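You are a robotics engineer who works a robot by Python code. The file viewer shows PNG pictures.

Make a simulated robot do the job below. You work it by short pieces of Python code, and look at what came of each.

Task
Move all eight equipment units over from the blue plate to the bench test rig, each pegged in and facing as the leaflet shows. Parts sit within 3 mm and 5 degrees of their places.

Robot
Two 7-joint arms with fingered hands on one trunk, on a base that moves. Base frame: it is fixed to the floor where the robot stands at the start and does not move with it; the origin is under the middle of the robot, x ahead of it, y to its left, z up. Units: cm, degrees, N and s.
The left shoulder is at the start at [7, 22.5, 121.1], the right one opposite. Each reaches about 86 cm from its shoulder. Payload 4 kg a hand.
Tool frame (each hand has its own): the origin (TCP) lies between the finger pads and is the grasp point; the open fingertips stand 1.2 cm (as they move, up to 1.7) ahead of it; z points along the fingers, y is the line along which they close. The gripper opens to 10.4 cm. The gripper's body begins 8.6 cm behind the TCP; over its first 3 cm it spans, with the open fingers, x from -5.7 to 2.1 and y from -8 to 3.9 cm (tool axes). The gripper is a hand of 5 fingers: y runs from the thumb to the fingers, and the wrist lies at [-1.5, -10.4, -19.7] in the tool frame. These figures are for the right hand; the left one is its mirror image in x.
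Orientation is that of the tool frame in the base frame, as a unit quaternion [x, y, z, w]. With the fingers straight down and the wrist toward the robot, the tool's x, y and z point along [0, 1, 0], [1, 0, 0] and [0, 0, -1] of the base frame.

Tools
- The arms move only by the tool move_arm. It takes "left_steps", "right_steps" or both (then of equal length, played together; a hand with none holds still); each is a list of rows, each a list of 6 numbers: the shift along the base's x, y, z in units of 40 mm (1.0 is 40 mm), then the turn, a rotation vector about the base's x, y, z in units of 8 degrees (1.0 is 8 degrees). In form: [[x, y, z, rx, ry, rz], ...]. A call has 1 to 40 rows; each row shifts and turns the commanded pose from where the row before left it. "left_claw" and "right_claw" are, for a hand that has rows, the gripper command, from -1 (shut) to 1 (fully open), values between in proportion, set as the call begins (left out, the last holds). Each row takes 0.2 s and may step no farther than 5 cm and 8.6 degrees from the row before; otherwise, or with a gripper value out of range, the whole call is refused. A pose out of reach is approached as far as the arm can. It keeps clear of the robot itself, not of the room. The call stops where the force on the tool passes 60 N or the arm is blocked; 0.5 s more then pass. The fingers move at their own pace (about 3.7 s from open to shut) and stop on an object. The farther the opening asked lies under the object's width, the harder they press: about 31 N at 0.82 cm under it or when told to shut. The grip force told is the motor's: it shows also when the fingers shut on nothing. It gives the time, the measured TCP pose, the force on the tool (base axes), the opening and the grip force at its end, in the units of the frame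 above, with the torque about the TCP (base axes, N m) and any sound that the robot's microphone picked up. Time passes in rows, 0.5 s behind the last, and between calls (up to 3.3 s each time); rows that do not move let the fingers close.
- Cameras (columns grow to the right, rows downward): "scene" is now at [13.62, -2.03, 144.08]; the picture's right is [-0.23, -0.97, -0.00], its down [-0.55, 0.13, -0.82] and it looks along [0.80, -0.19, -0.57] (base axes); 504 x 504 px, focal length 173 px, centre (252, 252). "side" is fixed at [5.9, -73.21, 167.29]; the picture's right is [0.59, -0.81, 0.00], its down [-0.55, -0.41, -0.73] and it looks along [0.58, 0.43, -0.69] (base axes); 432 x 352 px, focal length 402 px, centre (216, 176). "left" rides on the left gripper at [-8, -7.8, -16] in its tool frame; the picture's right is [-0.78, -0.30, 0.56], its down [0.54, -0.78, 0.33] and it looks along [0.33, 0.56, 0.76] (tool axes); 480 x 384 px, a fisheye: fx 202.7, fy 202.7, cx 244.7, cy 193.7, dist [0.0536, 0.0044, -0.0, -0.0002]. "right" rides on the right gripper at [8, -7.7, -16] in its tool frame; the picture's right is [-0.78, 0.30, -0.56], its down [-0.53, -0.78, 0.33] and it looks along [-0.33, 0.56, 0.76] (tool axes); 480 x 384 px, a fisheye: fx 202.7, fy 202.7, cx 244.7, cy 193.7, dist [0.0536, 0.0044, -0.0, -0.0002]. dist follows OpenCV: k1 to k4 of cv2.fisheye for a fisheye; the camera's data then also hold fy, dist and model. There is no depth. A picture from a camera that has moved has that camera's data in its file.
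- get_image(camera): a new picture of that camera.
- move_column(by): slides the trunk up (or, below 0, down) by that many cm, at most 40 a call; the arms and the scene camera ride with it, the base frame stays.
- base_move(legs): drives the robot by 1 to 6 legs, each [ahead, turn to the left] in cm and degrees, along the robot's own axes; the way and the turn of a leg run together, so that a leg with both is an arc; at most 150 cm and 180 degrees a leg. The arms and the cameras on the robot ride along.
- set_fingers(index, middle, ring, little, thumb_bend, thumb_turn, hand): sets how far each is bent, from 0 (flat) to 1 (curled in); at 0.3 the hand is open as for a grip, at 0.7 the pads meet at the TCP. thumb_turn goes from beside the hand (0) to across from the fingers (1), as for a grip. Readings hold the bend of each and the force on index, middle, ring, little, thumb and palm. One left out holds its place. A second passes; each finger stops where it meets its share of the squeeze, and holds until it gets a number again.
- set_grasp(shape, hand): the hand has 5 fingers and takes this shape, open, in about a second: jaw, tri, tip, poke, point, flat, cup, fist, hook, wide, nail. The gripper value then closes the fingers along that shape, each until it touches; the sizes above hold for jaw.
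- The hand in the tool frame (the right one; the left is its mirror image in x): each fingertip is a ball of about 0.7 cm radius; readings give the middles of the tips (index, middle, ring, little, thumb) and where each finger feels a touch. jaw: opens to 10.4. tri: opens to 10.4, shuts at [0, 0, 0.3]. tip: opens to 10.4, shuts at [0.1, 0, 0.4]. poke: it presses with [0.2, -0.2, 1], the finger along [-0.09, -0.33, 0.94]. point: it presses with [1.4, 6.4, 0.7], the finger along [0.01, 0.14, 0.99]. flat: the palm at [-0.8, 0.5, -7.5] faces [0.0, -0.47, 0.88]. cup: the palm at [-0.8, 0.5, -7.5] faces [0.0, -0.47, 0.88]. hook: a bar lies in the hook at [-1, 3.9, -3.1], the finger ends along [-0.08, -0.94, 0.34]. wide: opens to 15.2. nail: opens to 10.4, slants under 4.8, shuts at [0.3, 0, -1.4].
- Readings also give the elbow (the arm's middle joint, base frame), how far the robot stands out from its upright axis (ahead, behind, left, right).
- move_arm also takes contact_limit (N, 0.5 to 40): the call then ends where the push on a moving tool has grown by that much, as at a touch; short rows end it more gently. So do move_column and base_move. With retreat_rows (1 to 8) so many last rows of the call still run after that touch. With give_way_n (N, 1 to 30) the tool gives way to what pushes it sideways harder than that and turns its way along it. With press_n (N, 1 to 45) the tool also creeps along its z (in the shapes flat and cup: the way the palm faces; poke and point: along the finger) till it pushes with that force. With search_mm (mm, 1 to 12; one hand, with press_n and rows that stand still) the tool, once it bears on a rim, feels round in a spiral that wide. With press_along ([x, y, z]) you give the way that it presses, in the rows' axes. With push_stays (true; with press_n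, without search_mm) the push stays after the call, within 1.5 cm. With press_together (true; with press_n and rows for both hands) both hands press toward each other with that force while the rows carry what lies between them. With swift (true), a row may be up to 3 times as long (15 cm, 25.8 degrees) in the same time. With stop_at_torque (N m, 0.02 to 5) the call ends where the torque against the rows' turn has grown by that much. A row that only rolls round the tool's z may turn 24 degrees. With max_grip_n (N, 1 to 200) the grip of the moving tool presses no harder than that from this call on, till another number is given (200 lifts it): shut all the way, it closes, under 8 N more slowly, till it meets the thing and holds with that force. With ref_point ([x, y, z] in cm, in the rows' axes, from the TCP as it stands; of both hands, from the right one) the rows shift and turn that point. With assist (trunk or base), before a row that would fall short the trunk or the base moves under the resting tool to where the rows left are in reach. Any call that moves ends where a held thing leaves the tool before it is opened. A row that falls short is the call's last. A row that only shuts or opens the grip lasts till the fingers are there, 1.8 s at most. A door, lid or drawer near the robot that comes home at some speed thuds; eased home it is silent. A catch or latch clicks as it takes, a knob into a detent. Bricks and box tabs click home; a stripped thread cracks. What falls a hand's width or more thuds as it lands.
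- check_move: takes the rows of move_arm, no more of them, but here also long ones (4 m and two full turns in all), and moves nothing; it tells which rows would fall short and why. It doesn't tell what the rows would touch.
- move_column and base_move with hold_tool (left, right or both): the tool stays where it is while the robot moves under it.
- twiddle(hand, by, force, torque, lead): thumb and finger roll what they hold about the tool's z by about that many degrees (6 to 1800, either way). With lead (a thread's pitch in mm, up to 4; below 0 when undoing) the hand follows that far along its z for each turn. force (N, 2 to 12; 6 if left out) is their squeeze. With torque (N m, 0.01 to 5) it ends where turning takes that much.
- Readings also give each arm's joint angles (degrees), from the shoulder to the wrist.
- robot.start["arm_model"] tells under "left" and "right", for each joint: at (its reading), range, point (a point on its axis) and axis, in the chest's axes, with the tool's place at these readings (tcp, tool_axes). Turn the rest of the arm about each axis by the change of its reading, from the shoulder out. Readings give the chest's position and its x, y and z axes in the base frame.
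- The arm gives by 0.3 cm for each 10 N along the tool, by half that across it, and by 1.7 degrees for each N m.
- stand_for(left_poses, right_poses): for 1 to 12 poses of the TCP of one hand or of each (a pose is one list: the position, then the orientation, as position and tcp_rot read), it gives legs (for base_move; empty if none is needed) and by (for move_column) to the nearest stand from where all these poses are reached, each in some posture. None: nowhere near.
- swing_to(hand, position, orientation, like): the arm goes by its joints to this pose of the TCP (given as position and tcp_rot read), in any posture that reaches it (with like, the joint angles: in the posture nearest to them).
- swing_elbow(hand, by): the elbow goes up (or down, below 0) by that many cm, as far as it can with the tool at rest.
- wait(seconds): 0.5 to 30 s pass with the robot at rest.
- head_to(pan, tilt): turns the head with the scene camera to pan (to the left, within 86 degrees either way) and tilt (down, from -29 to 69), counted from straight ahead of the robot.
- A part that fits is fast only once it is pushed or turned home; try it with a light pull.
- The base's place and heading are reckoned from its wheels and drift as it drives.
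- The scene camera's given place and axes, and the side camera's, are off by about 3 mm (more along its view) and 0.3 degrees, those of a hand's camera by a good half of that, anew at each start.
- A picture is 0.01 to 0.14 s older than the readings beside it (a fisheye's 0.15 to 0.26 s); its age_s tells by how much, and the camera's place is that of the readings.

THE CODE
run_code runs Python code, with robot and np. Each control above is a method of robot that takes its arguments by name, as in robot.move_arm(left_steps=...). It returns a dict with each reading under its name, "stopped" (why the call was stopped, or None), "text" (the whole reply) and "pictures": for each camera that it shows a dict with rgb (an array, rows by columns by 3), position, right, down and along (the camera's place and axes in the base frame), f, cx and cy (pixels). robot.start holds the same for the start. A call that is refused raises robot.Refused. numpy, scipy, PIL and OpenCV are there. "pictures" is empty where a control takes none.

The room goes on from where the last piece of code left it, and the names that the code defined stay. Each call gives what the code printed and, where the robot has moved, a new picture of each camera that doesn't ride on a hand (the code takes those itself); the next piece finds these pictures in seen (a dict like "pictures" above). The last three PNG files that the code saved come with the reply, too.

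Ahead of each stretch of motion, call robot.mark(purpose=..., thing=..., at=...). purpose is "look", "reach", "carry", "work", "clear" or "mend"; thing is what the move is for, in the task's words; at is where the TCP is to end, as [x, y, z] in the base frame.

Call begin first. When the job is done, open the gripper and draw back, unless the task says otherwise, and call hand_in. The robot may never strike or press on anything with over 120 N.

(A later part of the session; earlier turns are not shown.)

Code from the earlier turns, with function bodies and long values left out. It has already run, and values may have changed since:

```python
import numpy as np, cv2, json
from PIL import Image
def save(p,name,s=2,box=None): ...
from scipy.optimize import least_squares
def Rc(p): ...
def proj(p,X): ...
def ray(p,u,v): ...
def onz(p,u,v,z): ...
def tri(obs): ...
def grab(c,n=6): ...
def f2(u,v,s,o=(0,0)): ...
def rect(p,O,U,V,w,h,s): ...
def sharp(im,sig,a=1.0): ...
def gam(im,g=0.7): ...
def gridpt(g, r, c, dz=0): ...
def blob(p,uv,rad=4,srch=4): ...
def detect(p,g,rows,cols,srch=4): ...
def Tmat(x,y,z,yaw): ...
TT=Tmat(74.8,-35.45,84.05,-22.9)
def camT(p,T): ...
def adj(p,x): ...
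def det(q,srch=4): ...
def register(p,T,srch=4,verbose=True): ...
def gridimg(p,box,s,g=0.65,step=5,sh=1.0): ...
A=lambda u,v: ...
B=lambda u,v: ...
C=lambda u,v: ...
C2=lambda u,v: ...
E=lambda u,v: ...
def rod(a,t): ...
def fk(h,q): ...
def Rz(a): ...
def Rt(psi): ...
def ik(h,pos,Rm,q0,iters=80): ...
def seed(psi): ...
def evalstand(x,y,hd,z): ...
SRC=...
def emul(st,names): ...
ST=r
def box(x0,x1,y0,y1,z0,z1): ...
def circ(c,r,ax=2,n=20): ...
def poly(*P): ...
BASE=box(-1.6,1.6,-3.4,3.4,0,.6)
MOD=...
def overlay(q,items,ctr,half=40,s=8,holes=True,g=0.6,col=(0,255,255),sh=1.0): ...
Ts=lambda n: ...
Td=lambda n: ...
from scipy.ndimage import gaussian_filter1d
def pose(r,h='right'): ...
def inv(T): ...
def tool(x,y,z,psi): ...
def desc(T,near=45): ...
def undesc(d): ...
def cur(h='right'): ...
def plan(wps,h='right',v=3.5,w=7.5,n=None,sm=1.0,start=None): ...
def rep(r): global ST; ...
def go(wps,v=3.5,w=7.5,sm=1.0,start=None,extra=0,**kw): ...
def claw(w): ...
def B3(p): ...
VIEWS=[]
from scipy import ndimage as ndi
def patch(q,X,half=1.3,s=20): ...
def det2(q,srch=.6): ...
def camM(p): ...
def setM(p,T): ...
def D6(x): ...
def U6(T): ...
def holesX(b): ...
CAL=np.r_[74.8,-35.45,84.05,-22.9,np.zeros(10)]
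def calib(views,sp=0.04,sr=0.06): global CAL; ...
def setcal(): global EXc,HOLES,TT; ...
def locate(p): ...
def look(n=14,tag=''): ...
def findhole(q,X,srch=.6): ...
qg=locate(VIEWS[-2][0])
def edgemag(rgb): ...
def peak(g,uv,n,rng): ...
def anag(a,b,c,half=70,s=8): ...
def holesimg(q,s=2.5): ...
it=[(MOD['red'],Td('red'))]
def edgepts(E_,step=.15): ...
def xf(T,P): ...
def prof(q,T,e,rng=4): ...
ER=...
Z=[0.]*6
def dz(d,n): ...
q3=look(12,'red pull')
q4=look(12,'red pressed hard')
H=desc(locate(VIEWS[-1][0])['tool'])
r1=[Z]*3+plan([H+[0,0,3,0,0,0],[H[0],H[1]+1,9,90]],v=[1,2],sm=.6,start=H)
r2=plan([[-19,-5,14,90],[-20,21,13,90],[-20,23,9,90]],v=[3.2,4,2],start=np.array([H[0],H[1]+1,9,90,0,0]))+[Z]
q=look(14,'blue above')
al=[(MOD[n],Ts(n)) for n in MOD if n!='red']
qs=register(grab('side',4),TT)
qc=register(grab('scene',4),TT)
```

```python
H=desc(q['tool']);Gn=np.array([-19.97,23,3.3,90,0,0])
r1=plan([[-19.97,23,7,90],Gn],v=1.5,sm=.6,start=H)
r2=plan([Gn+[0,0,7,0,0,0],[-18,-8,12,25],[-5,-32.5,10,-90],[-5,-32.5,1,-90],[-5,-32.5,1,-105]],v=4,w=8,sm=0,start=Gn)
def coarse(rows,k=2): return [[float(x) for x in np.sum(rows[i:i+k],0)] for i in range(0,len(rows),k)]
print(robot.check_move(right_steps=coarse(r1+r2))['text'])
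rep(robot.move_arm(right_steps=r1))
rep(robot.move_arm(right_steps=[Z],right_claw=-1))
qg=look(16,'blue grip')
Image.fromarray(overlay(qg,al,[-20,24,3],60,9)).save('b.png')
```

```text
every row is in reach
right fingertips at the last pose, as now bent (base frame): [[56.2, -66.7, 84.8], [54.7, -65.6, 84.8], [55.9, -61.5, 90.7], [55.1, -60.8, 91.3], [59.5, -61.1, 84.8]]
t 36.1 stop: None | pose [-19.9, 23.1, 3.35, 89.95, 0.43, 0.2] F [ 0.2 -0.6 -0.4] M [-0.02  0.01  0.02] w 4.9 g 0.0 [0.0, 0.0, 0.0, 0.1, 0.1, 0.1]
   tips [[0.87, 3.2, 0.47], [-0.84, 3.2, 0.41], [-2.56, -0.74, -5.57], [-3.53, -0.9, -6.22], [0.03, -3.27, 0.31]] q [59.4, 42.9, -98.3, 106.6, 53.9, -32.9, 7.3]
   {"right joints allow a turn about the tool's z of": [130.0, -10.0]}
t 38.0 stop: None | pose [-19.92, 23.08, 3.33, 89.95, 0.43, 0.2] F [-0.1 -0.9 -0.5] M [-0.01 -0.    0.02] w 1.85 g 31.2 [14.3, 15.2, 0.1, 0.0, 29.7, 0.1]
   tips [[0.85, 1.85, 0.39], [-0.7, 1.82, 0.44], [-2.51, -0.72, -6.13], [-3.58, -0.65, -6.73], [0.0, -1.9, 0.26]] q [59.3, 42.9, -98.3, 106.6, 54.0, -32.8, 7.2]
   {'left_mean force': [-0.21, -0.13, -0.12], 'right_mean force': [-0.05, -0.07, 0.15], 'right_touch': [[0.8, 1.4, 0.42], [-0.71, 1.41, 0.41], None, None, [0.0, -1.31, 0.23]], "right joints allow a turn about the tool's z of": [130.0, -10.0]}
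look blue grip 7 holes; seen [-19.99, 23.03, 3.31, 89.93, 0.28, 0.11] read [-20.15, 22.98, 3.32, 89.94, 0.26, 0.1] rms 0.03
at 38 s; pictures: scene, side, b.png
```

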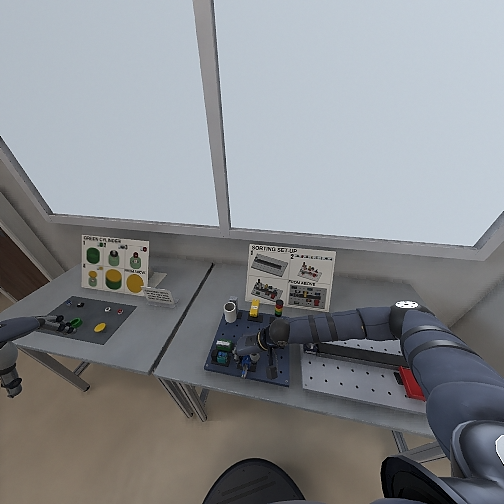

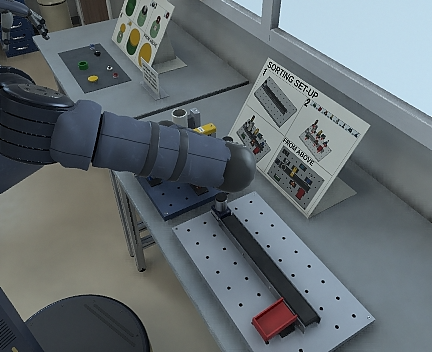

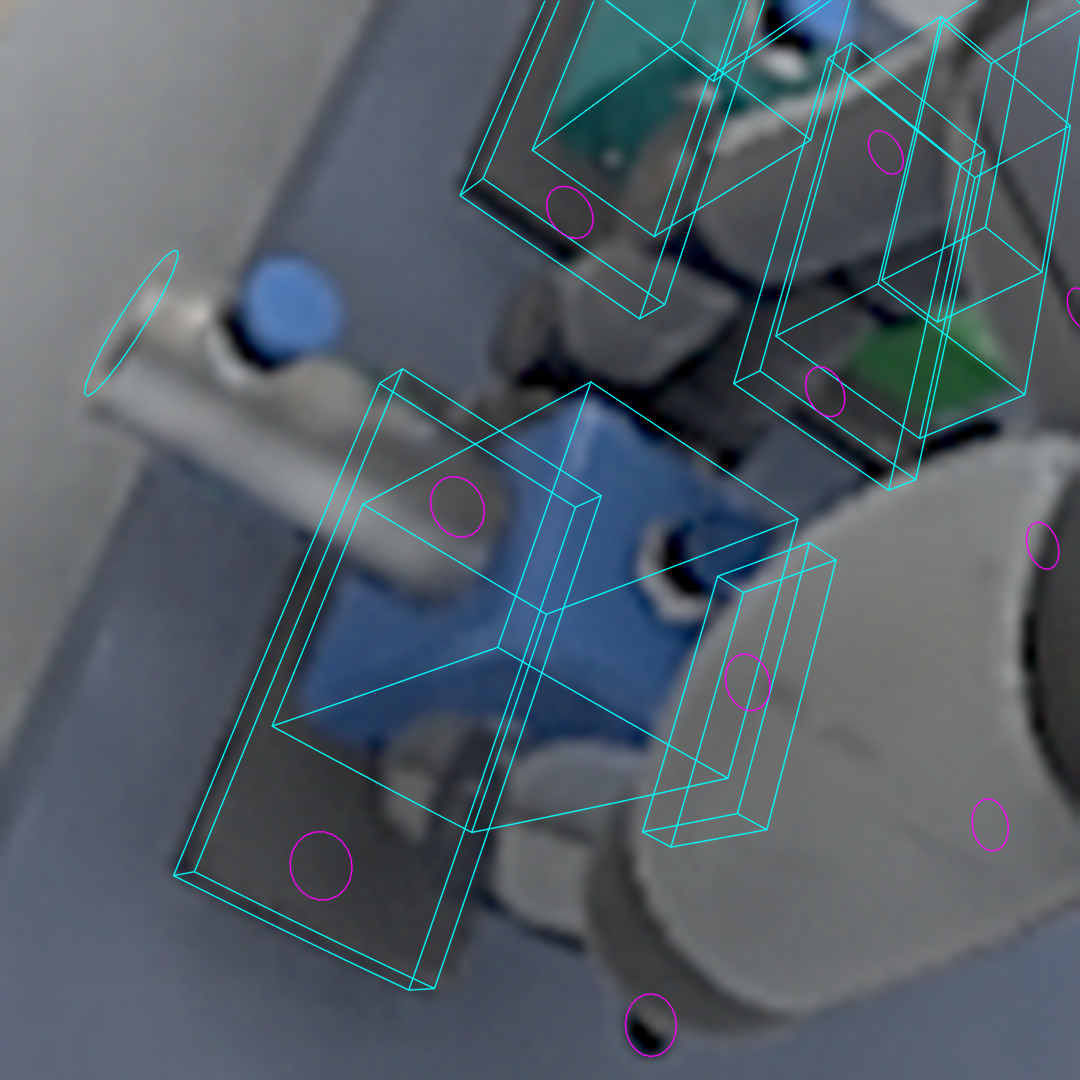

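```python
G=desc(qg['tool'])
def Tsrc(n):
    b=CAL[4:8];c=np.array([-10,23,0]);p=Rz(b[3])@(np.r_[SRC[n],0]-c)+c+b[:3];return Tmat(*p,b[3])
Og=inv(qg['tool'])@Tsrc('blue');Gd=desc(Td('blue')@inv(Og));print(Gd.round(2))
robot.mark(purpose='carry',thing='blue pusher unit',at=B3(Gd))
up=lambda h:np.array([0,0,h,0,0,0.])
go([G+up(1.5),G+up(5)],v=[.6,1.6],sm=.6,start=G)
ql=look(16,'blue lifted')
Image.fromarray(anag(qg,ql,proj(qg,[-20,23,3]),60,9)).save('a.png')
Image.fromarray(overlay(ql,[(MOD['blue'],ql['tool']@Og)],(ql['tool']@Og@[0,1,3,1])[:3],60,9)).save('b.png')
```

```text
[ -4.99 -32.53   3.35 -90.07  -0.28  -0.11]
t 39.8 stop: None | pose [-20.03, 22.93, 8.43, 89.95, 0.43, 0.2] F [ 0.   0.  -2.4] M [-0.    0.03 -0.02] w 1.84 g 30.9 [14.0, 15.5, 0.1, 0.0, 29.6, 0.1]
   tips [[0.7, 1.79, 0.51], [-0.7, 1.82, 0.44], [-2.54, -0.33, -6.53], [-3.74, -0.57, -7.06], [0.0, -1.9, 0.26]] q [65.0, 45.4, -97.5, 113.0, 57.4, -37.3, 9.1]
   {'right_touch': [[0.74, 1.41, 0.48], [-0.65, 1.38, 0.43], None, None, [0.05, -1.43, 0.33]], "right joints allow a turn about the tool's z of": [100.0, -190.0]}
look blue lifted 10 holes; seen [-19.97, 23.03, 8.29, 89.89, 0.32, 0.1] read [-20.15, 23.1, 8.31, 89.96, 0.27, 0.06] rms 0.17
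at 40 s; pictures: scene, side, a.png, b.png
```

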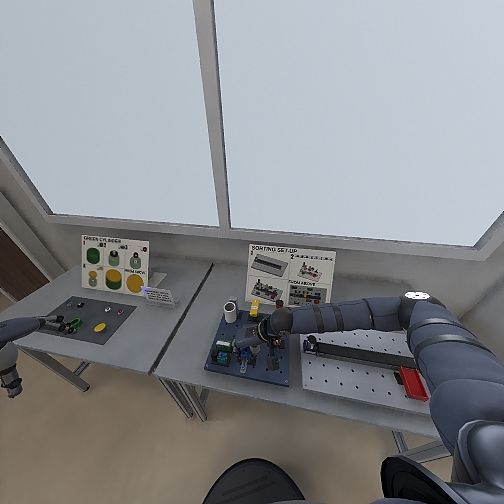

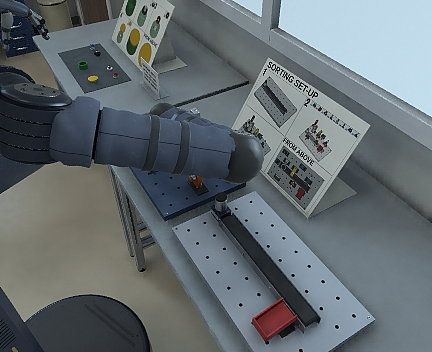

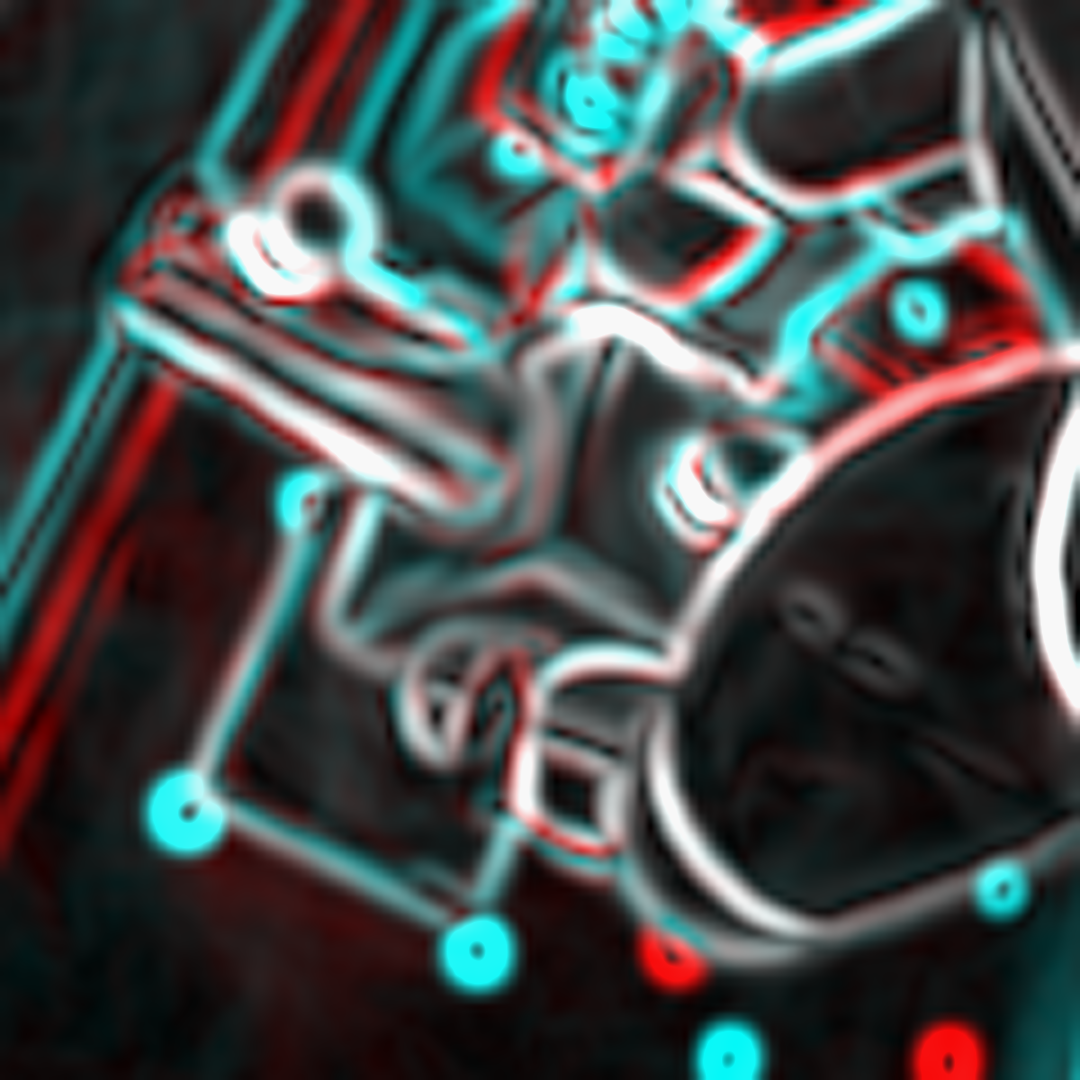

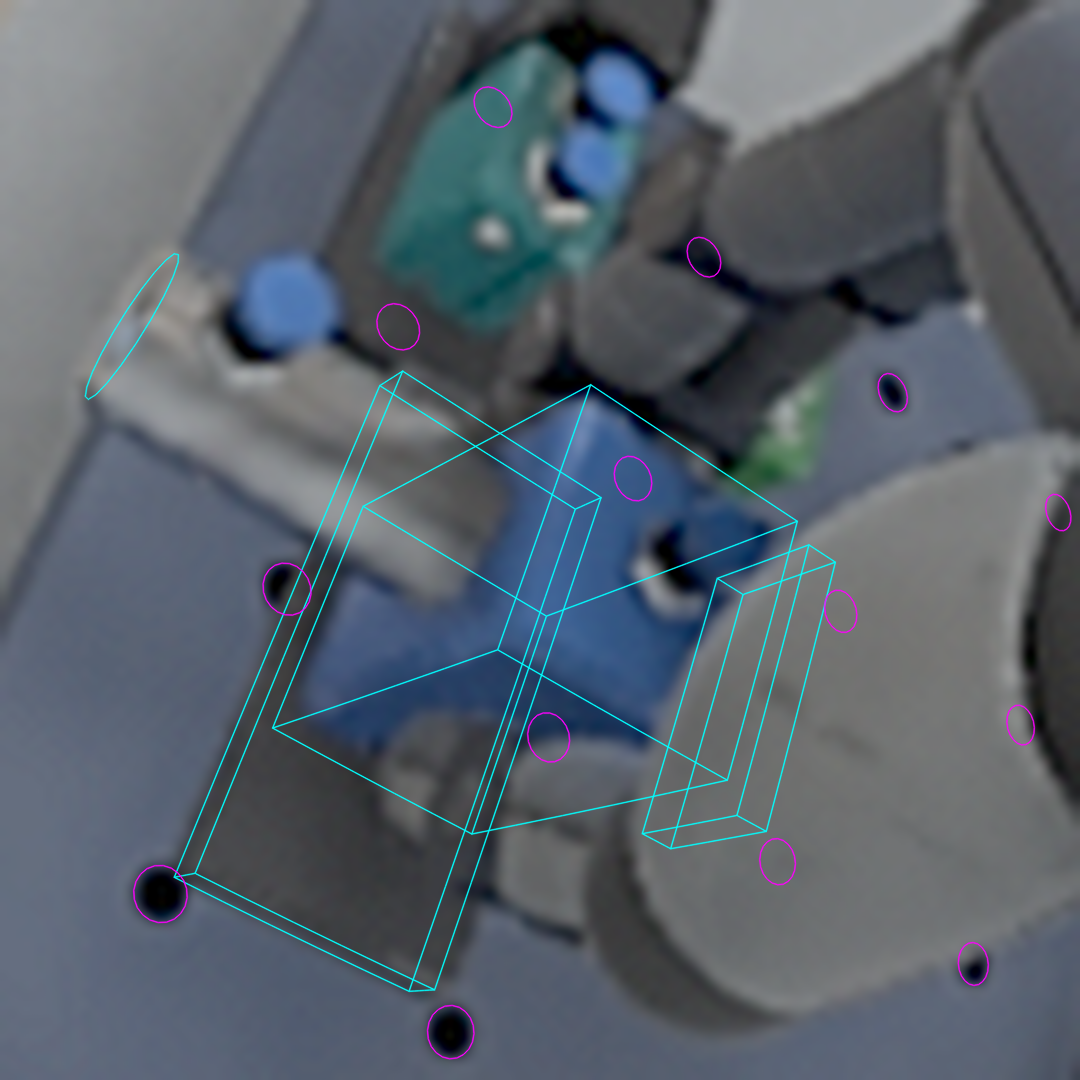

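```python
rows=plan([[-20,15,11.5,72],[-17,-10,12.5,15],Gd+up(6),Gd+up(3.0)],v=[3,3.5,3.5,1.5],w=7.8,sm=1,start=G+up(5))+[Z]
print(len(rows),robot.check_move(right_steps=rows)['text'])
rep(robot.move_arm(right_steps=rows))
qh=look(16,'blue hover')
Image.fromarray(anag(ql,qh,proj(qg,[-20,23,3]),60,9)).save('a.png')
Image.fromarray(overlay(qh,[(MOD['blue'],qh['tool']@Og)],(qh['tool']@Og@[0,1,3,1])[:3],60,9)).save('b.png')
qs=register(grab('side',4),TT);qc=register(grab('scene',4),TT)
Image.fromarray(np.hstack([overlay(qs,[],[-5,-32.5,5],30,12,0),overlay(qc,[],[-5,-32.5,5],30,12,0)])).save('c.png')
```

```text
31 every row is in reach
right fingertips at the last pose, as now bent (base frame): [[57.4, -65.7, 90.1], [56.1, -65.1, 90.1], [55.3, -62.3, 97.1], [54.3, -61.7, 97.5], [58.2, -62.0, 90.2]]
t 46.1 stop: None | pose [-5.03, -32.72, 6.35, -90.05, -0.27, 0.18] F [-0.7 -0.3 -1.1] M [ 0.   -0.01 -0.01] w 1.75 g 30.6 [13.8, 16.8, 0.1, 0.0, 30.5, 0.0]
   tips [[1.11, 1.67, 0.45], [-1.01, 1.82, 0.37], [-2.54, -0.33, -6.53], [-3.74, -0.57, -7.06], [-0.13, -1.84, 0.33]] q [50.8, 82.2, -86.0, 88.9, 53.0, -78.7, 134.2]
   {'right_touch': [[1.2, 1.27, 0.4], [-1.02, 1.45, 0.4], None, None, [-0.09, -1.39, 0.32]], "right joints allow a turn about the tool's z of": [80.0, -360.0]}
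look blue hover 13 holes; seen [-5.04, -32.51, 6.42, -90.02, -0.22, 0.22] read [-5.12, -32.58, 6.23, -90.09, -0.24, 0.24] rms 0.07
10 [ 0.08 -0.05 -0.    0.04 -0.23 -0.45] 0.052
30 [ 0.29  0.04 -0.27  0.01 -0.12  0.  ] 0.099
at 46 s; pictures: scene, side, a.png, b.png, c.png
```

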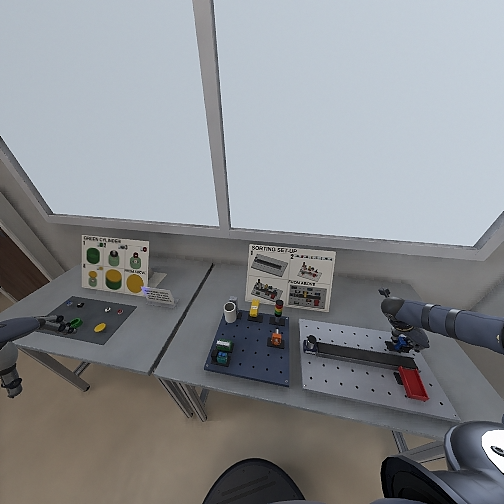

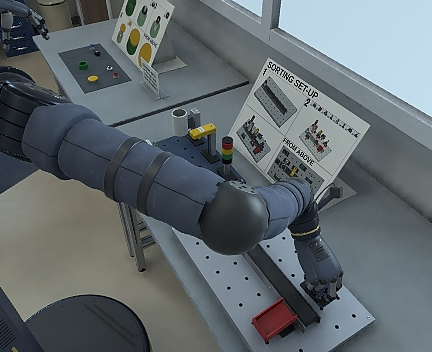

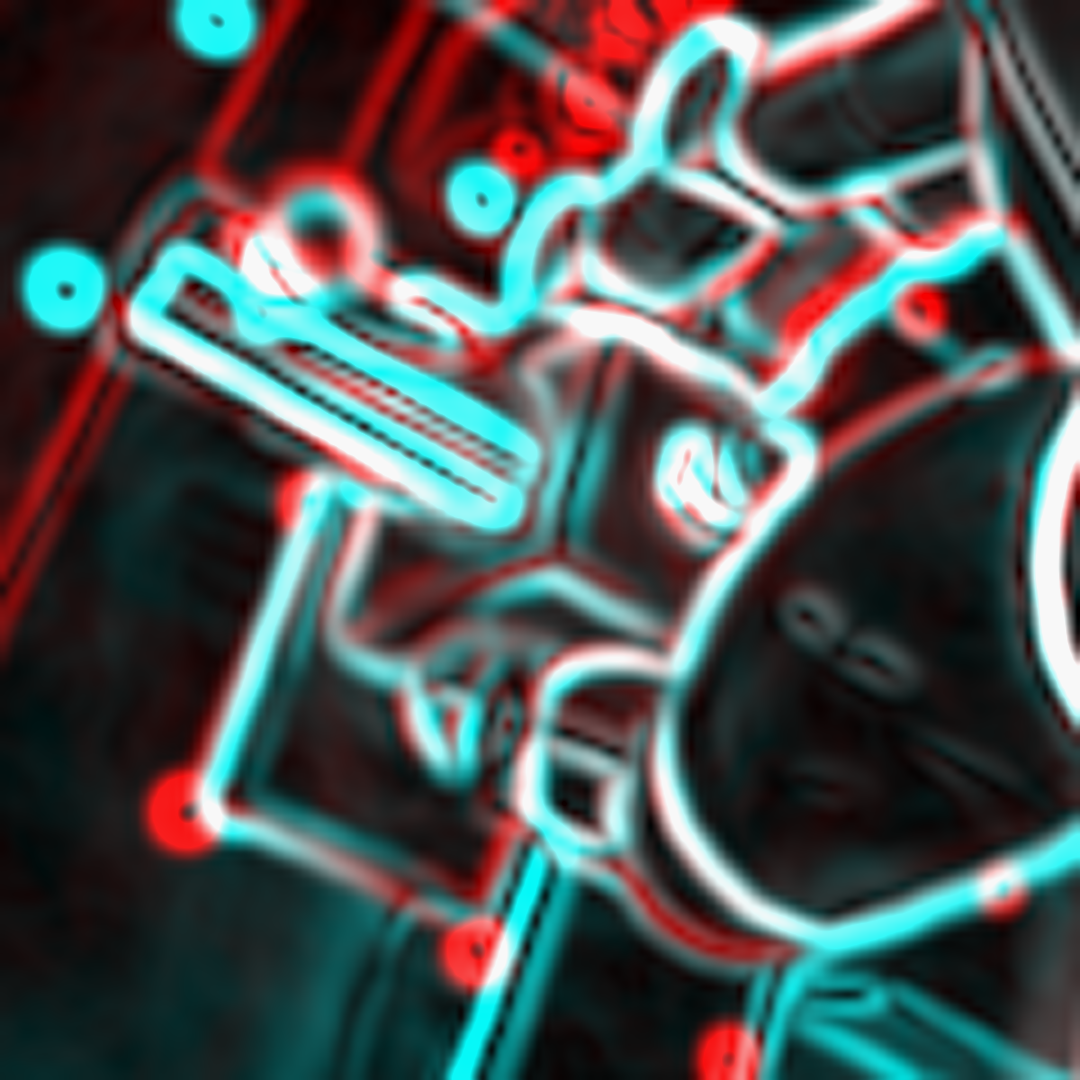

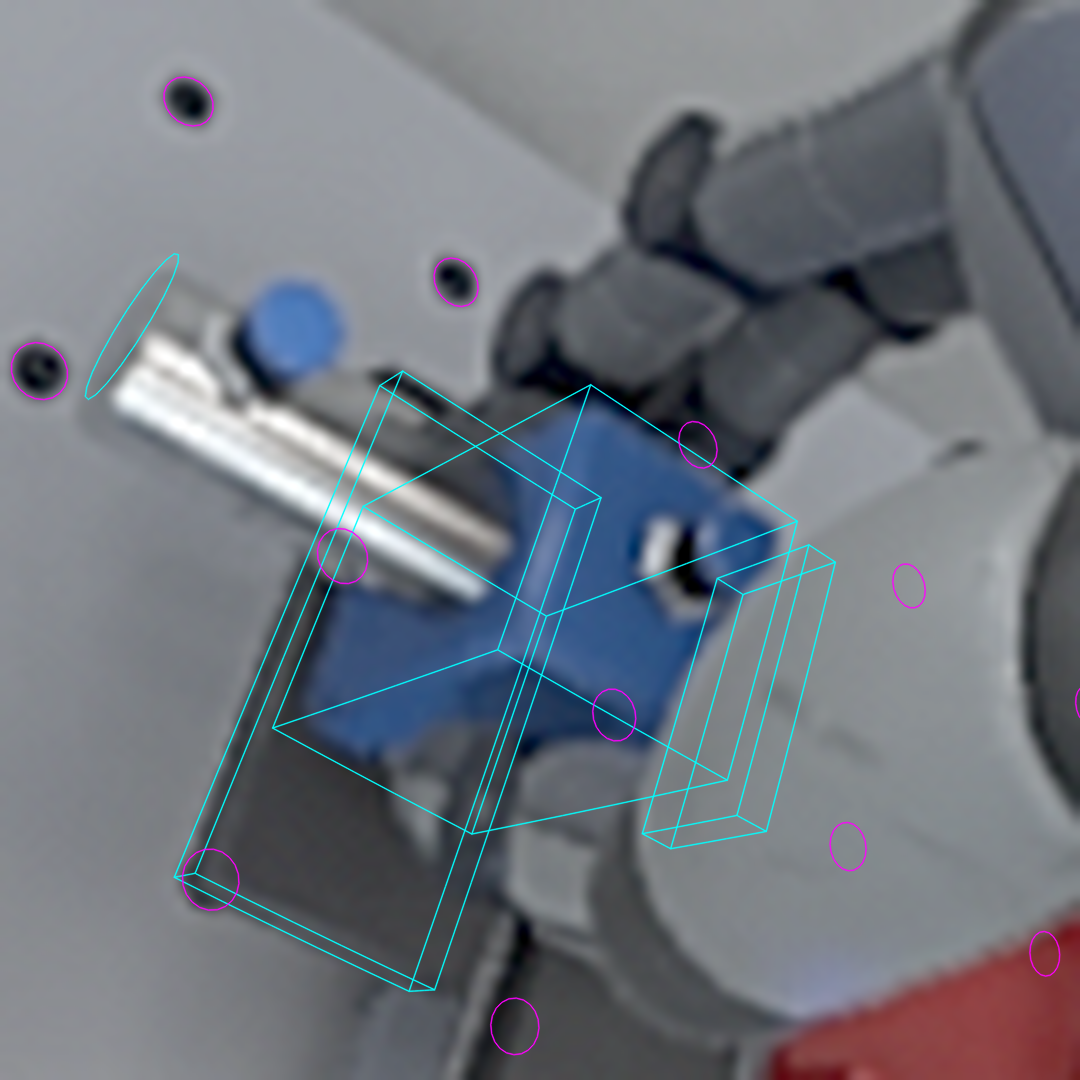

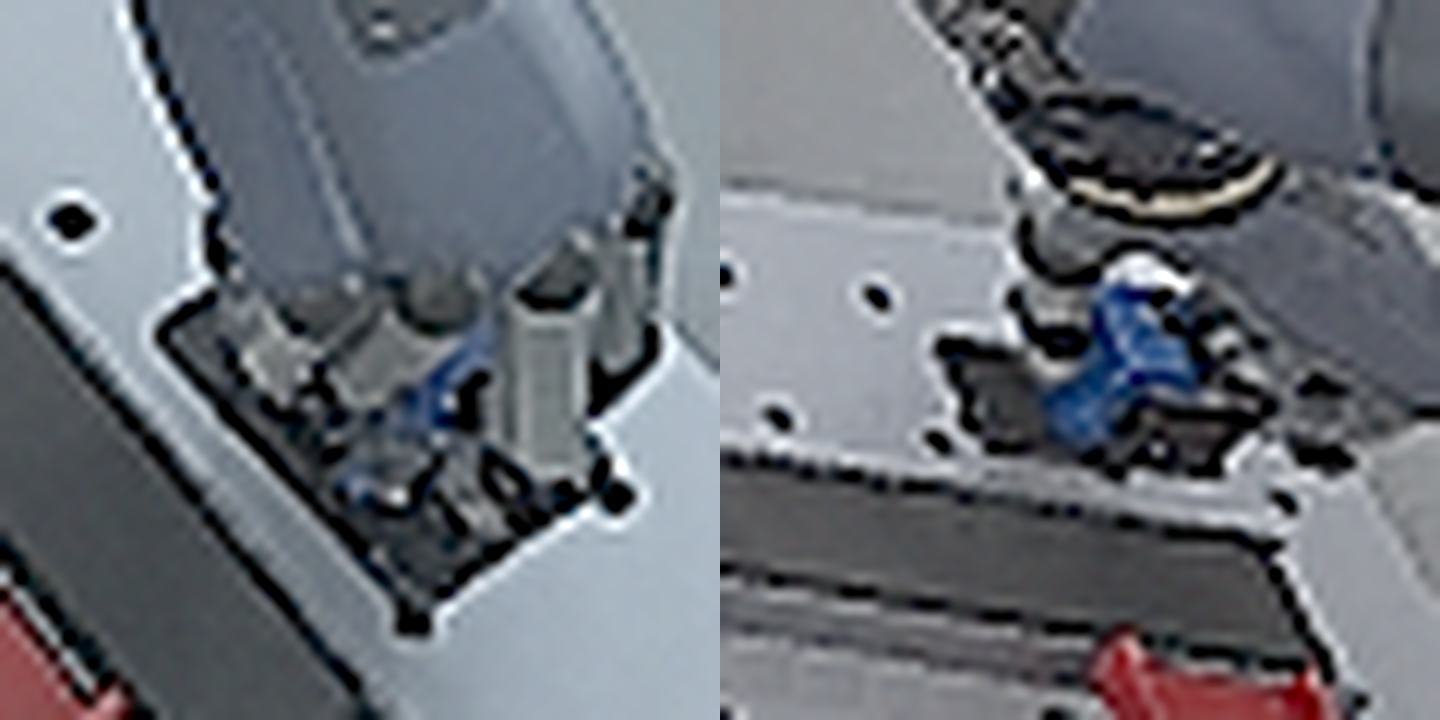

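```python
def enorm(q,T,e):
    P,Dn=edgepts([e],.08);uv=proj(q,xf(T,P));t=proj(q,xf(T,P+.01*Dn))-uv;t/=np.linalg.norm(t,axis=1)[:,None];return uv,t[:,::-1]*[1,-1]
def prof(q,T,e,rng=4):
    uv,n=enorm(q,T,e);s=np.arange(-rng,rng+.01,.05);U_=(uv[:,None]+s[None,:,None]*n[:,None])
    if 'sp' not in q: q['sp']=[ndi.spline_filter(q['rgb'][...,c].astype(float)) for c in range(3)]
    pr=np.stack([ndi.map_coordinates(q['sp'][c],[U_[...,1],U_[...,0]],order=3,prefilter=False).mean(0) for c in range(3)],1)
    gr=gaussian_filter1d(pr,10,axis=0,order=1,mode='nearest')*20;g=np.linalg.norm(gr,axis=1)
    return [(round(float(s[i]),2),int(g[i]*np.sign(gr[i].sum()))) for i in range(1,len(s)-1) if g[i]>g[i-1] and g[i]>=g[i+1] and g[i]>.3*g.max()]
def cblob(q,T,X,fn,rad=9):
    c=proj(q,xf(T,np.array(X,float)));im=q['rgb'].astype(float);m=fn(im[...,0],im[...,1],im[...,2]);yy,xx=np.mgrid[:im.shape[0],:im.shape[1]]
    for i in range(3):
        rr=np.hypot(xx-c[0],yy-c[1]);pk=np.median(m[rr<rad/3]);w=np.clip((m/pk-.35)/.3,0,1)*(rr<rad);c=np.array([(w*xx).sum(),(w*yy).sum()])/w.sum()
    return c,w.sum()
EB={'n1':([-1.6,-3.0,0],[-1.6,-2.2,0]),'n2':([-1.6,-2.0,0],[-1.6,-1.0,0]),'n3':([-1.6,-.9,0],[-1.6,-.2,0]),'e1':([-1.2,-3.4,0],[-.3,-3.4,0]),'e2':([0,-3.4,0],[.9,-3.4,0]),'f':([1.6,-3.1,.5],[1.6,-2.6,.5]),'le':([-1.45,3.4,.5],[-1.0,3.4,.5]),
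'bn':([-1.3,-1.1,.5],[-1.3,-.2,.5]),'tl':([-1.1,1.4,5.4],[0,1.4,5.4]),'tr':([-.8,-1.4,5.4],[.2,-1.4,5.4])}
for k,e in EB.items(): print(k,*[prof(qq,qq['tool']@Og,e) for qq in(qg,ql,qh)],prof(VIEWS[-4][1],Tsrc('blue'),e))
for qq in(qg,ql,qh): print(cblob(qq,qq['tool']@Og,[-4.6,0,6.0],lambda r,g,b:b-r),proj(qq,xf(qq['tool']@Og,np.array([-4.6,0,6.0]))))
qr=locate(VIEWS[7][0])
for k in('base near','base end'): print(k,prof(qr,Td('red'),ER[k]))
Image.fromarray(np.hstack([overlay(qq,[],xf(qq['tool']@Og,np.array([-1,0,3])),45,8,0) for qq in(ql,qh)])).save('a.png')
```

```text
n1 [(-0.95, -6), (1.15, 14)] [(0.8, 18)] [(-0.55, 37)] [(-1.1, -8), (1.25, 18)]
n2 [(1.2, 15)] [(0.6, 17)] [(0.1, 39)] [(1.25, 15)]
n3 [(-3.55, -4), (1.2, 11)] [(0.4, 16)] [(-3.1, 13), (0.55, 37)] [(-3.3, -11), (1.15, 10)]
e1 [(-0.4, -11), (1.7, 5)] [(-0.1, -16)] [(-0.95, -24), (2.4, -9)] [(-0.65, -14), (1.65, 7)]
e2 [(-0.4, -8), (1.6, 2)] [(-0.1, -15)] [(-0.4, -12), (2.85, -8)] [(-0.3, -8), (1.75, 3)]
f [(-2.2, -9)] [(-2.45, -17)] [(-3.7, -8)] [(-1.35, -8)]
le [(-2.65, -24), (1.05, 12)] [(-1.95, -27), (2.05, -14)] [(-2.05, -45), (0.6, 60)] [(0.7, 11)]
bn [(-0.7, -16)] [(-1.0, -17), (3.5, 7)] [(-1.45, -18), (1.2, 13), (3.85, 6)] [(-0.5, -14)]
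tl [(-0.4, -27)] [(-0.4, -26), (3.35, 9)] [(-0.15, -28)] [(-0.6, -24)]
tr [(-3.55, -3), (-0.15, 10), (2.6, 5)] [(-3.45, -6), (-0.15, 12), (2.8, 5)] [(-0.2, 18)] [(-0.5, 11)]
(array([214.02919708, 194.56423358]), np.float64(91.33333333333334)) [214.21770277 195.20331618]
(array([213.44517019, 193.9214939 ]), np.float64(85.9436152570481)) [214.21770277 195.20331618]
(array([214.59797447, 196.910179  ]), np.float64(84.80330330330331)) [214.21770277 195.20331618]
look red slipped 18 holes; seen [-15.84, -32.45, 5.25, 90.34, -0.03, 0.18] read [-15.89, -32.4, 5.2, 90.43, -0.06, 0.16] rms 0.08
base near [(-0.9, -31)]
base end [(-0.25, -47)]
at 46 s; pictures: a.png
```

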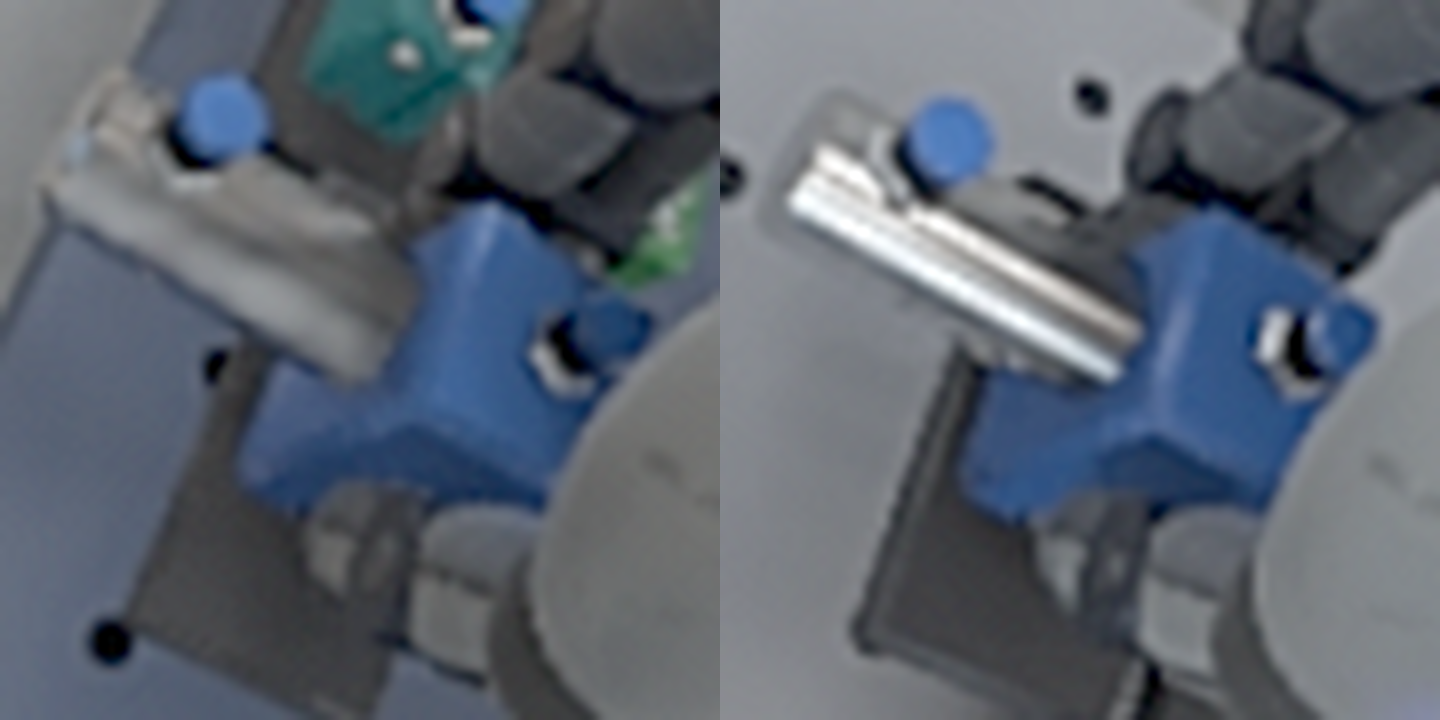

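```python
def fitslip(q,O,edges,pts=(),ctr=(0,0,3),pri=(.15,.06,.12,1.5,2.5,3)):
    T=q['tool']@O;C_=Tmat(*ctr,0)
    def f(x):
        Tn=T@C_@D6(x)@inv(C_);res=[]
        for e,off,*sg in edges:
            uv,n=enorm(q,T,e);uv2,_=enorm(q,Tn,e);res.append((((uv2-uv)*n).sum(1).mean()-off)/(sg[0] if sg else .25))
        for X,d in pts:
            X=np.array(X,float);res+=list((proj(q,xf(Tn,X))-proj(q,xf(T,X))-d)/.2)
        return np.r_[res,x/np.array(pri)]
    s=least_squares(f,np.zeros(6),loss='soft_l1',f_scale=1.5);Cv=np.linalg.inv(s.jac.T@s.jac)
    pg=lambda x:xf(C_@D6(x)@inv(C_),np.array([[0,2.5,-1],[0,-2.5,-1.]])).ravel()
    J=np.array([(pg(s.x+1e-4*e)-pg(s.x))/1e-4 for e in np.eye(6)]).T
    print('slip',s.x.round(2),'sd',np.sqrt(np.diag(Cv)).round(2),'\n res',s.fun[:-6].round(1),'\n pegs',pg(s.x).round(2),'sd',np.sqrt(np.diag(J@Cv@J.T)).round(2))
    return O@C_@D6(s.x)@inv(C_)
On=fitslip(qh,Og,[(EB['n1'],-1.55),(EB['n2'],-.9),(EB['n3'],-.45),(EB['e1'],-.7),(EB['e2'],-.15,.5),(EB['le'],-.1,.5),(EB['bn'],-.75),(EB['tl'],.25),(EB['tr'],0)],[([-4.6,0,6],[.57,2.35])])
Gd=desc(Td('blue')@inv(On));H=desc(qh['tool']);print(Gd.round(2),H.round(2))
```

```text
slip [ 0.03 -0.04  0.1  -0.21  0.8   2.72] sd [0.03 0.03 0.08 0.35 0.22 0.39] 
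 res [ 0.2 -0.3 -0.3  0.6  0.2 -0.5  0.4 -0.6  0.3  0.  -0.1] 
 pegs [-0.15  2.44 -0.9   0.09 -2.56 -0.89] sd [0.05 0.03 0.08 0.03 0.03 0.07]
[ -4.96 -32.58   3.24 -92.79  -0.47   0.71] [ -5.04 -32.51   6.42 -90.02  -0.22   0.22]
at 46 s; pictures: none, as the robot has not moved
```

```python
go([Gd+up(1.9),Gd+up(-.35)],v=[.45,.35],w=1.2,sm=0,start=H,contact_limit=4)
qi=look(14,'blue in')
print(ST['text'][-300:])
Image.fromarray(overlay(qi,[(MOD['blue'],Td('blue'))],xf(Td('blue'),np.array([0,1,3])),60,9)).save('b.png')
for k,e in EB.items(): print(k,prof(qi,Td('blue'),e))
```

```text
t 48.7 stop: stopped in row 10 (right hand): the force on the tool changed by as much as was asked; the commanded pose now lies on the row's line, as far along as the tool got | pose [-4.9, -32.46, 3.41, -92.41, -0.2, 0.43] F [ 1.2 -0.5 -0.8] M [-0.01  0.01  0.09] w 1.88 g 30.5 [15.2, 15.9, 0.0, 0.1, 31.0, 0.0]
   tips [[0.73, 1.71, 0.44], [-1.01, 1.82, 0.37], [-2.54, -0.33, -6.53], [-3.74, -0.57, -7.06], [-0.02, -1.84, 0.27]] q [48.3, 78.3, -86.4, 83.8, 53.4, -76.7, 136.7]
   {'right_touch': [[0.78, 1.34, 0.42], [-1.0, 1.38, 0.38], None, None, [-0.05, -1.45, 0.25]], "right joints allow a turn about the tool's z of": [100.0, -200.0], 'stopped in row 10 (right hand)': "the force on the tool changed by as much as was asked; the commanded pose now lies on the row's line, as far along as the tool got"}
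look blue in 10 holes; seen [-4.97, -32.5, 3.33, -92.41, -0.26, 0.29] read [-4.98, -32.52, 3.35, -92.42, -0.23, 0.25] rms 0.33
[22.99, -0.24, 131.95]
chest axes: [[1.0, -0.0009, -0.0001], [0.0009, 1.0, 0.0002], [0.0001, -0.0002, 1.0]]
head pan, tilt: [-13.1, 34.6]
stopped in row 10 (right hand): the force on the tool changed by as much as was asked; the commanded pose now lies on the row's line, as far along as the tool got
n1 [(1.65, 34)]
n2 [(1.45, 31)]
n3 [(-2.45, 10), (1.4, 30)]
e1 [(-0.6, -33)]
e2 [(-0.9, -23)]
f [(-2.25, -7), (-0.2, 2)]
le [(-2.05, -44), (1.05, 50)]
bn [(-0.75, -15), (1.95, 10)]
tl [(-0.9, -31)]
tr [(-1.45, 17)]
at 49 s; pictures: scene, side, b.png
```

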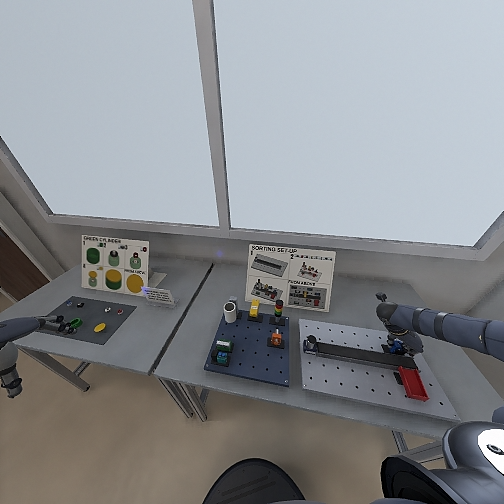

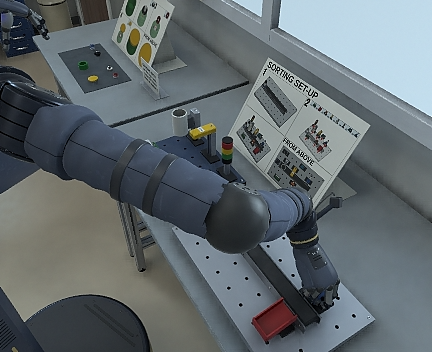

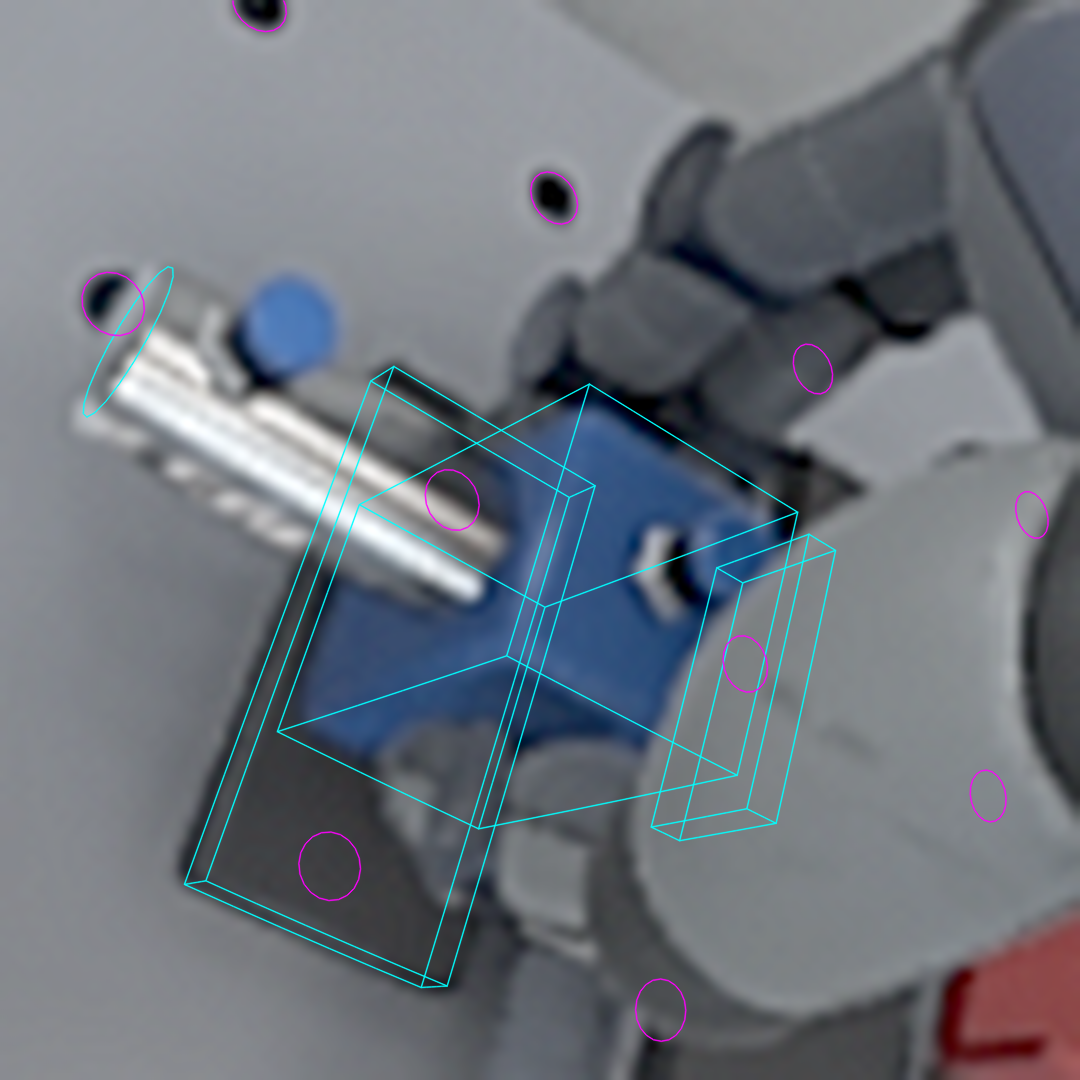

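```python
robot.mark(purpose='work',thing='blue pusher unit',at=B3(Gd))
rep(robot.move_arm(right_steps=[Z]*5,press_n=16))
qi=look(12,'blue pressed')
for k,e in EB.items(): print(k,prof(qi,Td('blue'),e))
rep(robot.move_arm(right_steps=[Z]*2))
```

```text
t 50.0 stop: None | pose [-4.87, -32.51, 3.28, -92.63, -0.6, 0.12] F [ 1.2  0.4 16.1] M [ 0.09 -0.03  0.06] w 1.93 g 30.4 [15.8, 16.5, 0.0, 0.0, 33.2, 0.0]
   tips [[0.75, 1.7, 0.33], [-0.92, 1.76, 0.3], [-2.54, -0.33, -6.53], [-3.74, -0.57, -7.06], [-0.02, -1.84, 0.27]] q [48.0, 77.7, -86.3, 82.8, 53.3, -76.5, 136.7]
   {'left_mean force': [0.19, -0.02, -0.11], 'right_mean force': [0.0, 1.07, 11.07], 'right_touch': [[0.72, 1.33, 0.3], [-0.97, 1.41, 0.31], None, None, [-0.05, -1.52, 0.31]], "right joints allow a turn about the tool's z of": [90.0, -100.0]}
look blue pressed 10 holes; seen [-4.95, -32.52, 3.26, -92.58, -0.65, 0.23] read [-4.96, -32.6, 3.15, -92.66, -0.68, 0.21] rms 0.32
n1 [(1.65, 35)]
n2 [(1.5, 33)]
n3 [(1.35, 31)]
e1 [(-0.5, -33)]
e2 [(-0.8, -26)]
f [(-2.1, -7)]
le [(-1.8, -45), (1.2, 51)]
bn [(-0.7, -14), (2.0, 9)]
tl [(-0.85, -30)]
tr [(-1.35, 16)]
t 50.6 stop: None | pose [-4.88, -32.51, 3.28, -92.63, -0.6, 0.12] F [-2.2 -0.1 15.7] M [ 0.07 -0.01 -0.01] w 1.93 g 30.9 [16.2, 16.5, 0.1, 0.0, 33.6, 0.0]
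   tips [[0.78, 1.72, 0.27], [-0.92, 1.76, 0.3], [-2.54, -0.33, -6.53], [-3.74, -0.57, -7.06], [-0.02, -1.84, 0.27]] q [47.9, 77.7, -86.3, 82.8, 53.3, -76.5, 136.7]
   {'left_mean force': [0.25, 0.26, -0.42], 'right_mean force': [0.85, 0.52, 15.06], 'right_touch': [[0.87, 1.32, 0.22], [-1.01, 1.31, 0.29], None, None, [0.04, -1.46, 0.25]], "right joints allow a turn about the tool's z of": [90.0, -100.0]}
at 51 s; pictures: scene, side
```

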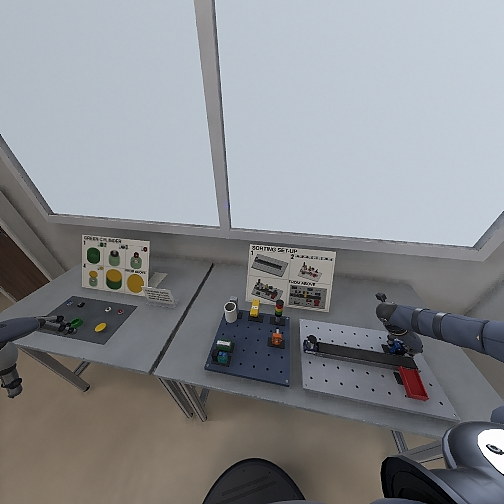

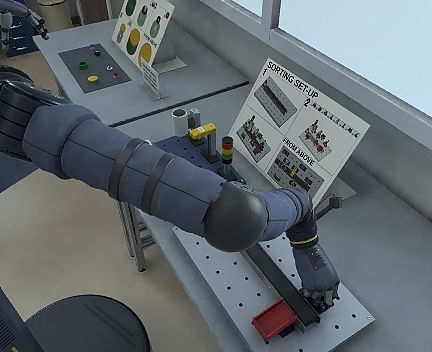

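```python
rep(robot.move_arm(right_steps=dz(1.0,4)+[Z]*2))
qi=look(12,'blue pull')
for k,e in EB.items(): print(k,prof(qi,Td('blue'),e))
```

```text
t 51.9 stop: None | pose [-4.87, -32.56, 3.43, -92.63, -0.35, 0.64] F [-0.   1.1 -1.1] M [-0.01 -0.01 -0.01] w 1.84 g 31.0 [14.4, 16.2, 0.0, 0.0, 30.9, 0.1]
   tips [[0.97, 1.65, 0.22], [-1.07, 1.86, 0.4], [-2.54, -0.33, -6.53], [-3.74, -0.57, -7.06], [-0.02, -1.84, 0.27]] q [48.1, 78.2, -86.0, 83.6, 53.5, -77.2, 136.3]
   {'left_mean force': [0.69, -0.1, 0.05], 'right_mean force': [0.18, 0.22, -1.16], 'right_touch': [[0.97, 1.17, 0.33], [-1.04, 1.4, 0.42], None, None, [-0.01, -1.45, 0.32]], "right joints allow a turn about the tool's z of": [100.0, -200.0]}
look blue pull 10 holes; seen [-5.0, -32.59, 3.4, -92.59, -0.42, 0.62] read [-5.05, -32.62, 3.34, -92.64, -0.47, 0.57] rms 0.33
n1 [(0.8, 32)]
n2 [(0.95, 30)]
n3 [(1.1, 29)]
e1 [(-0.3, -31)]
e2 [(-0.1, -23)]
f [(-3.05, -5)]
le [(-2.65, -46), (1.6, 48)]
bn [(-0.95, -15), (1.6, 8)]
tl [(-0.35, -22)]
tr [(-3.45, -7), (-0.75, 14)]
at 52 s; pictures: scene, side
```

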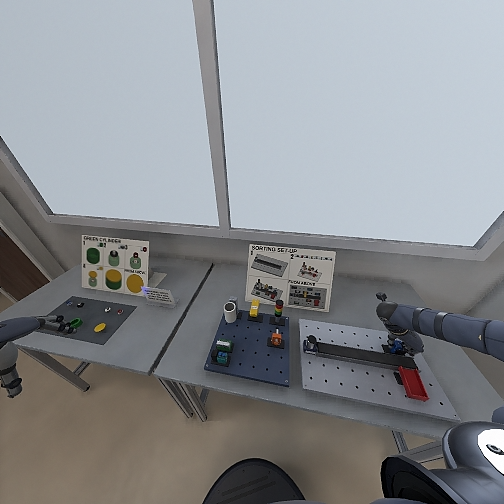

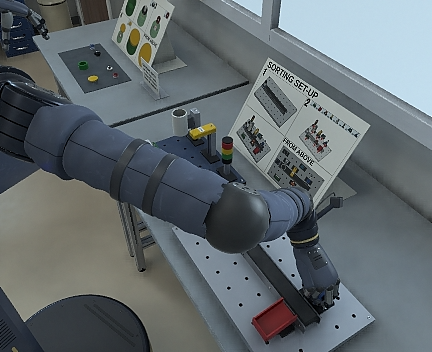

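```python
rep(robot.move_arm(right_steps=dz(-.4,2)+[Z]*2,max_grip_n=10))
qi=look(12,'blue seated')
for k,e in EB.items(): print(k,prof(qi,Td('blue'),e))
Image.fromarray(np.hstack([overlay(qq,[],xf(qq['tool'],np.array([0,0,0])),45,8,0) for qq in(VIEWS[-2][1],qi)])).save('a.png')
qs=register(grab('side',4),TT);qc=register(grab('scene',4),TT)
Image.fromarray(np.hstack([overlay(qs,[],[-5,-32.5,5],30,12,0,sh=0),overlay(qc,[],[-5,-32.5,5],30,12,0,sh=0)])).save('c.png')
Image.fromarray(np.hstack([overlay(qq,[(MOD['teal'],Ts('teal'))][:k],[-20,33,3],30,12,0) for qq,k in((ql,0),(ql,1))])).save('b.png')
```

```text
t 53.1 stop: None | pose [-4.94, -32.64, 3.32, -92.88, -0.55, 0.48] F [ 0.2 -0.   4.3] M [ 0.1  -0.03  0.01] w 2.09 g 10.4 [5.2, 6.3, 0.1, 0.0, 11.1, 0.0]
   tips [[0.91, 1.7, 0.34], [-0.86, 1.82, 0.42], [-2.54, -0.33, -6.53], [-3.72, -0.51, -7.12], [0.01, -2.03, 0.3]] q [47.8, 78.0, -86.0, 83.2, 53.4, -76.9, 136.5]
   {'left_mean force': [0.03, 0.04, 0.11], 'right_mean force': [-0.31, 0.07, 3.54], 'right_touch': [[0.79, 1.32, 0.36], [-0.89, 1.42, 0.43], None, None, [-0.06, -1.5, 0.4]], "right joints allow a turn about the tool's z of": [100.0, -200.0]}
look blue seated 10 holes; seen [-5.03, -32.63, 3.33, -92.66, -0.47, 0.44] read [-5.03, -32.66, 3.24, -92.66, -0.49, 0.37] rms 0.34
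n1 [(1.0, 33)]
n2 [(1.15, 31)]
n3 [(1.3, 31)]
e1 [(-0.3, -33)]
e2 [(-0.25, -23), (2.8, -7)]
f [(-2.65, -7), (2.15, 2)]
le [(-2.55, -45), (1.4, 48)]
bn [(-0.8, -14), (1.8, 9)]
tl [(-0.65, -24)]
tr [(-0.7, 12)]
11 [ 0.06 -0.04 -0.02  0.04 -0.24 -0.45] 0.051
32 [ 0.24 -0.01 -0.25  0.06 -0.15  0.01] 0.107
at 53 s; pictures: scene, side, a.png, c.png, b.png
```

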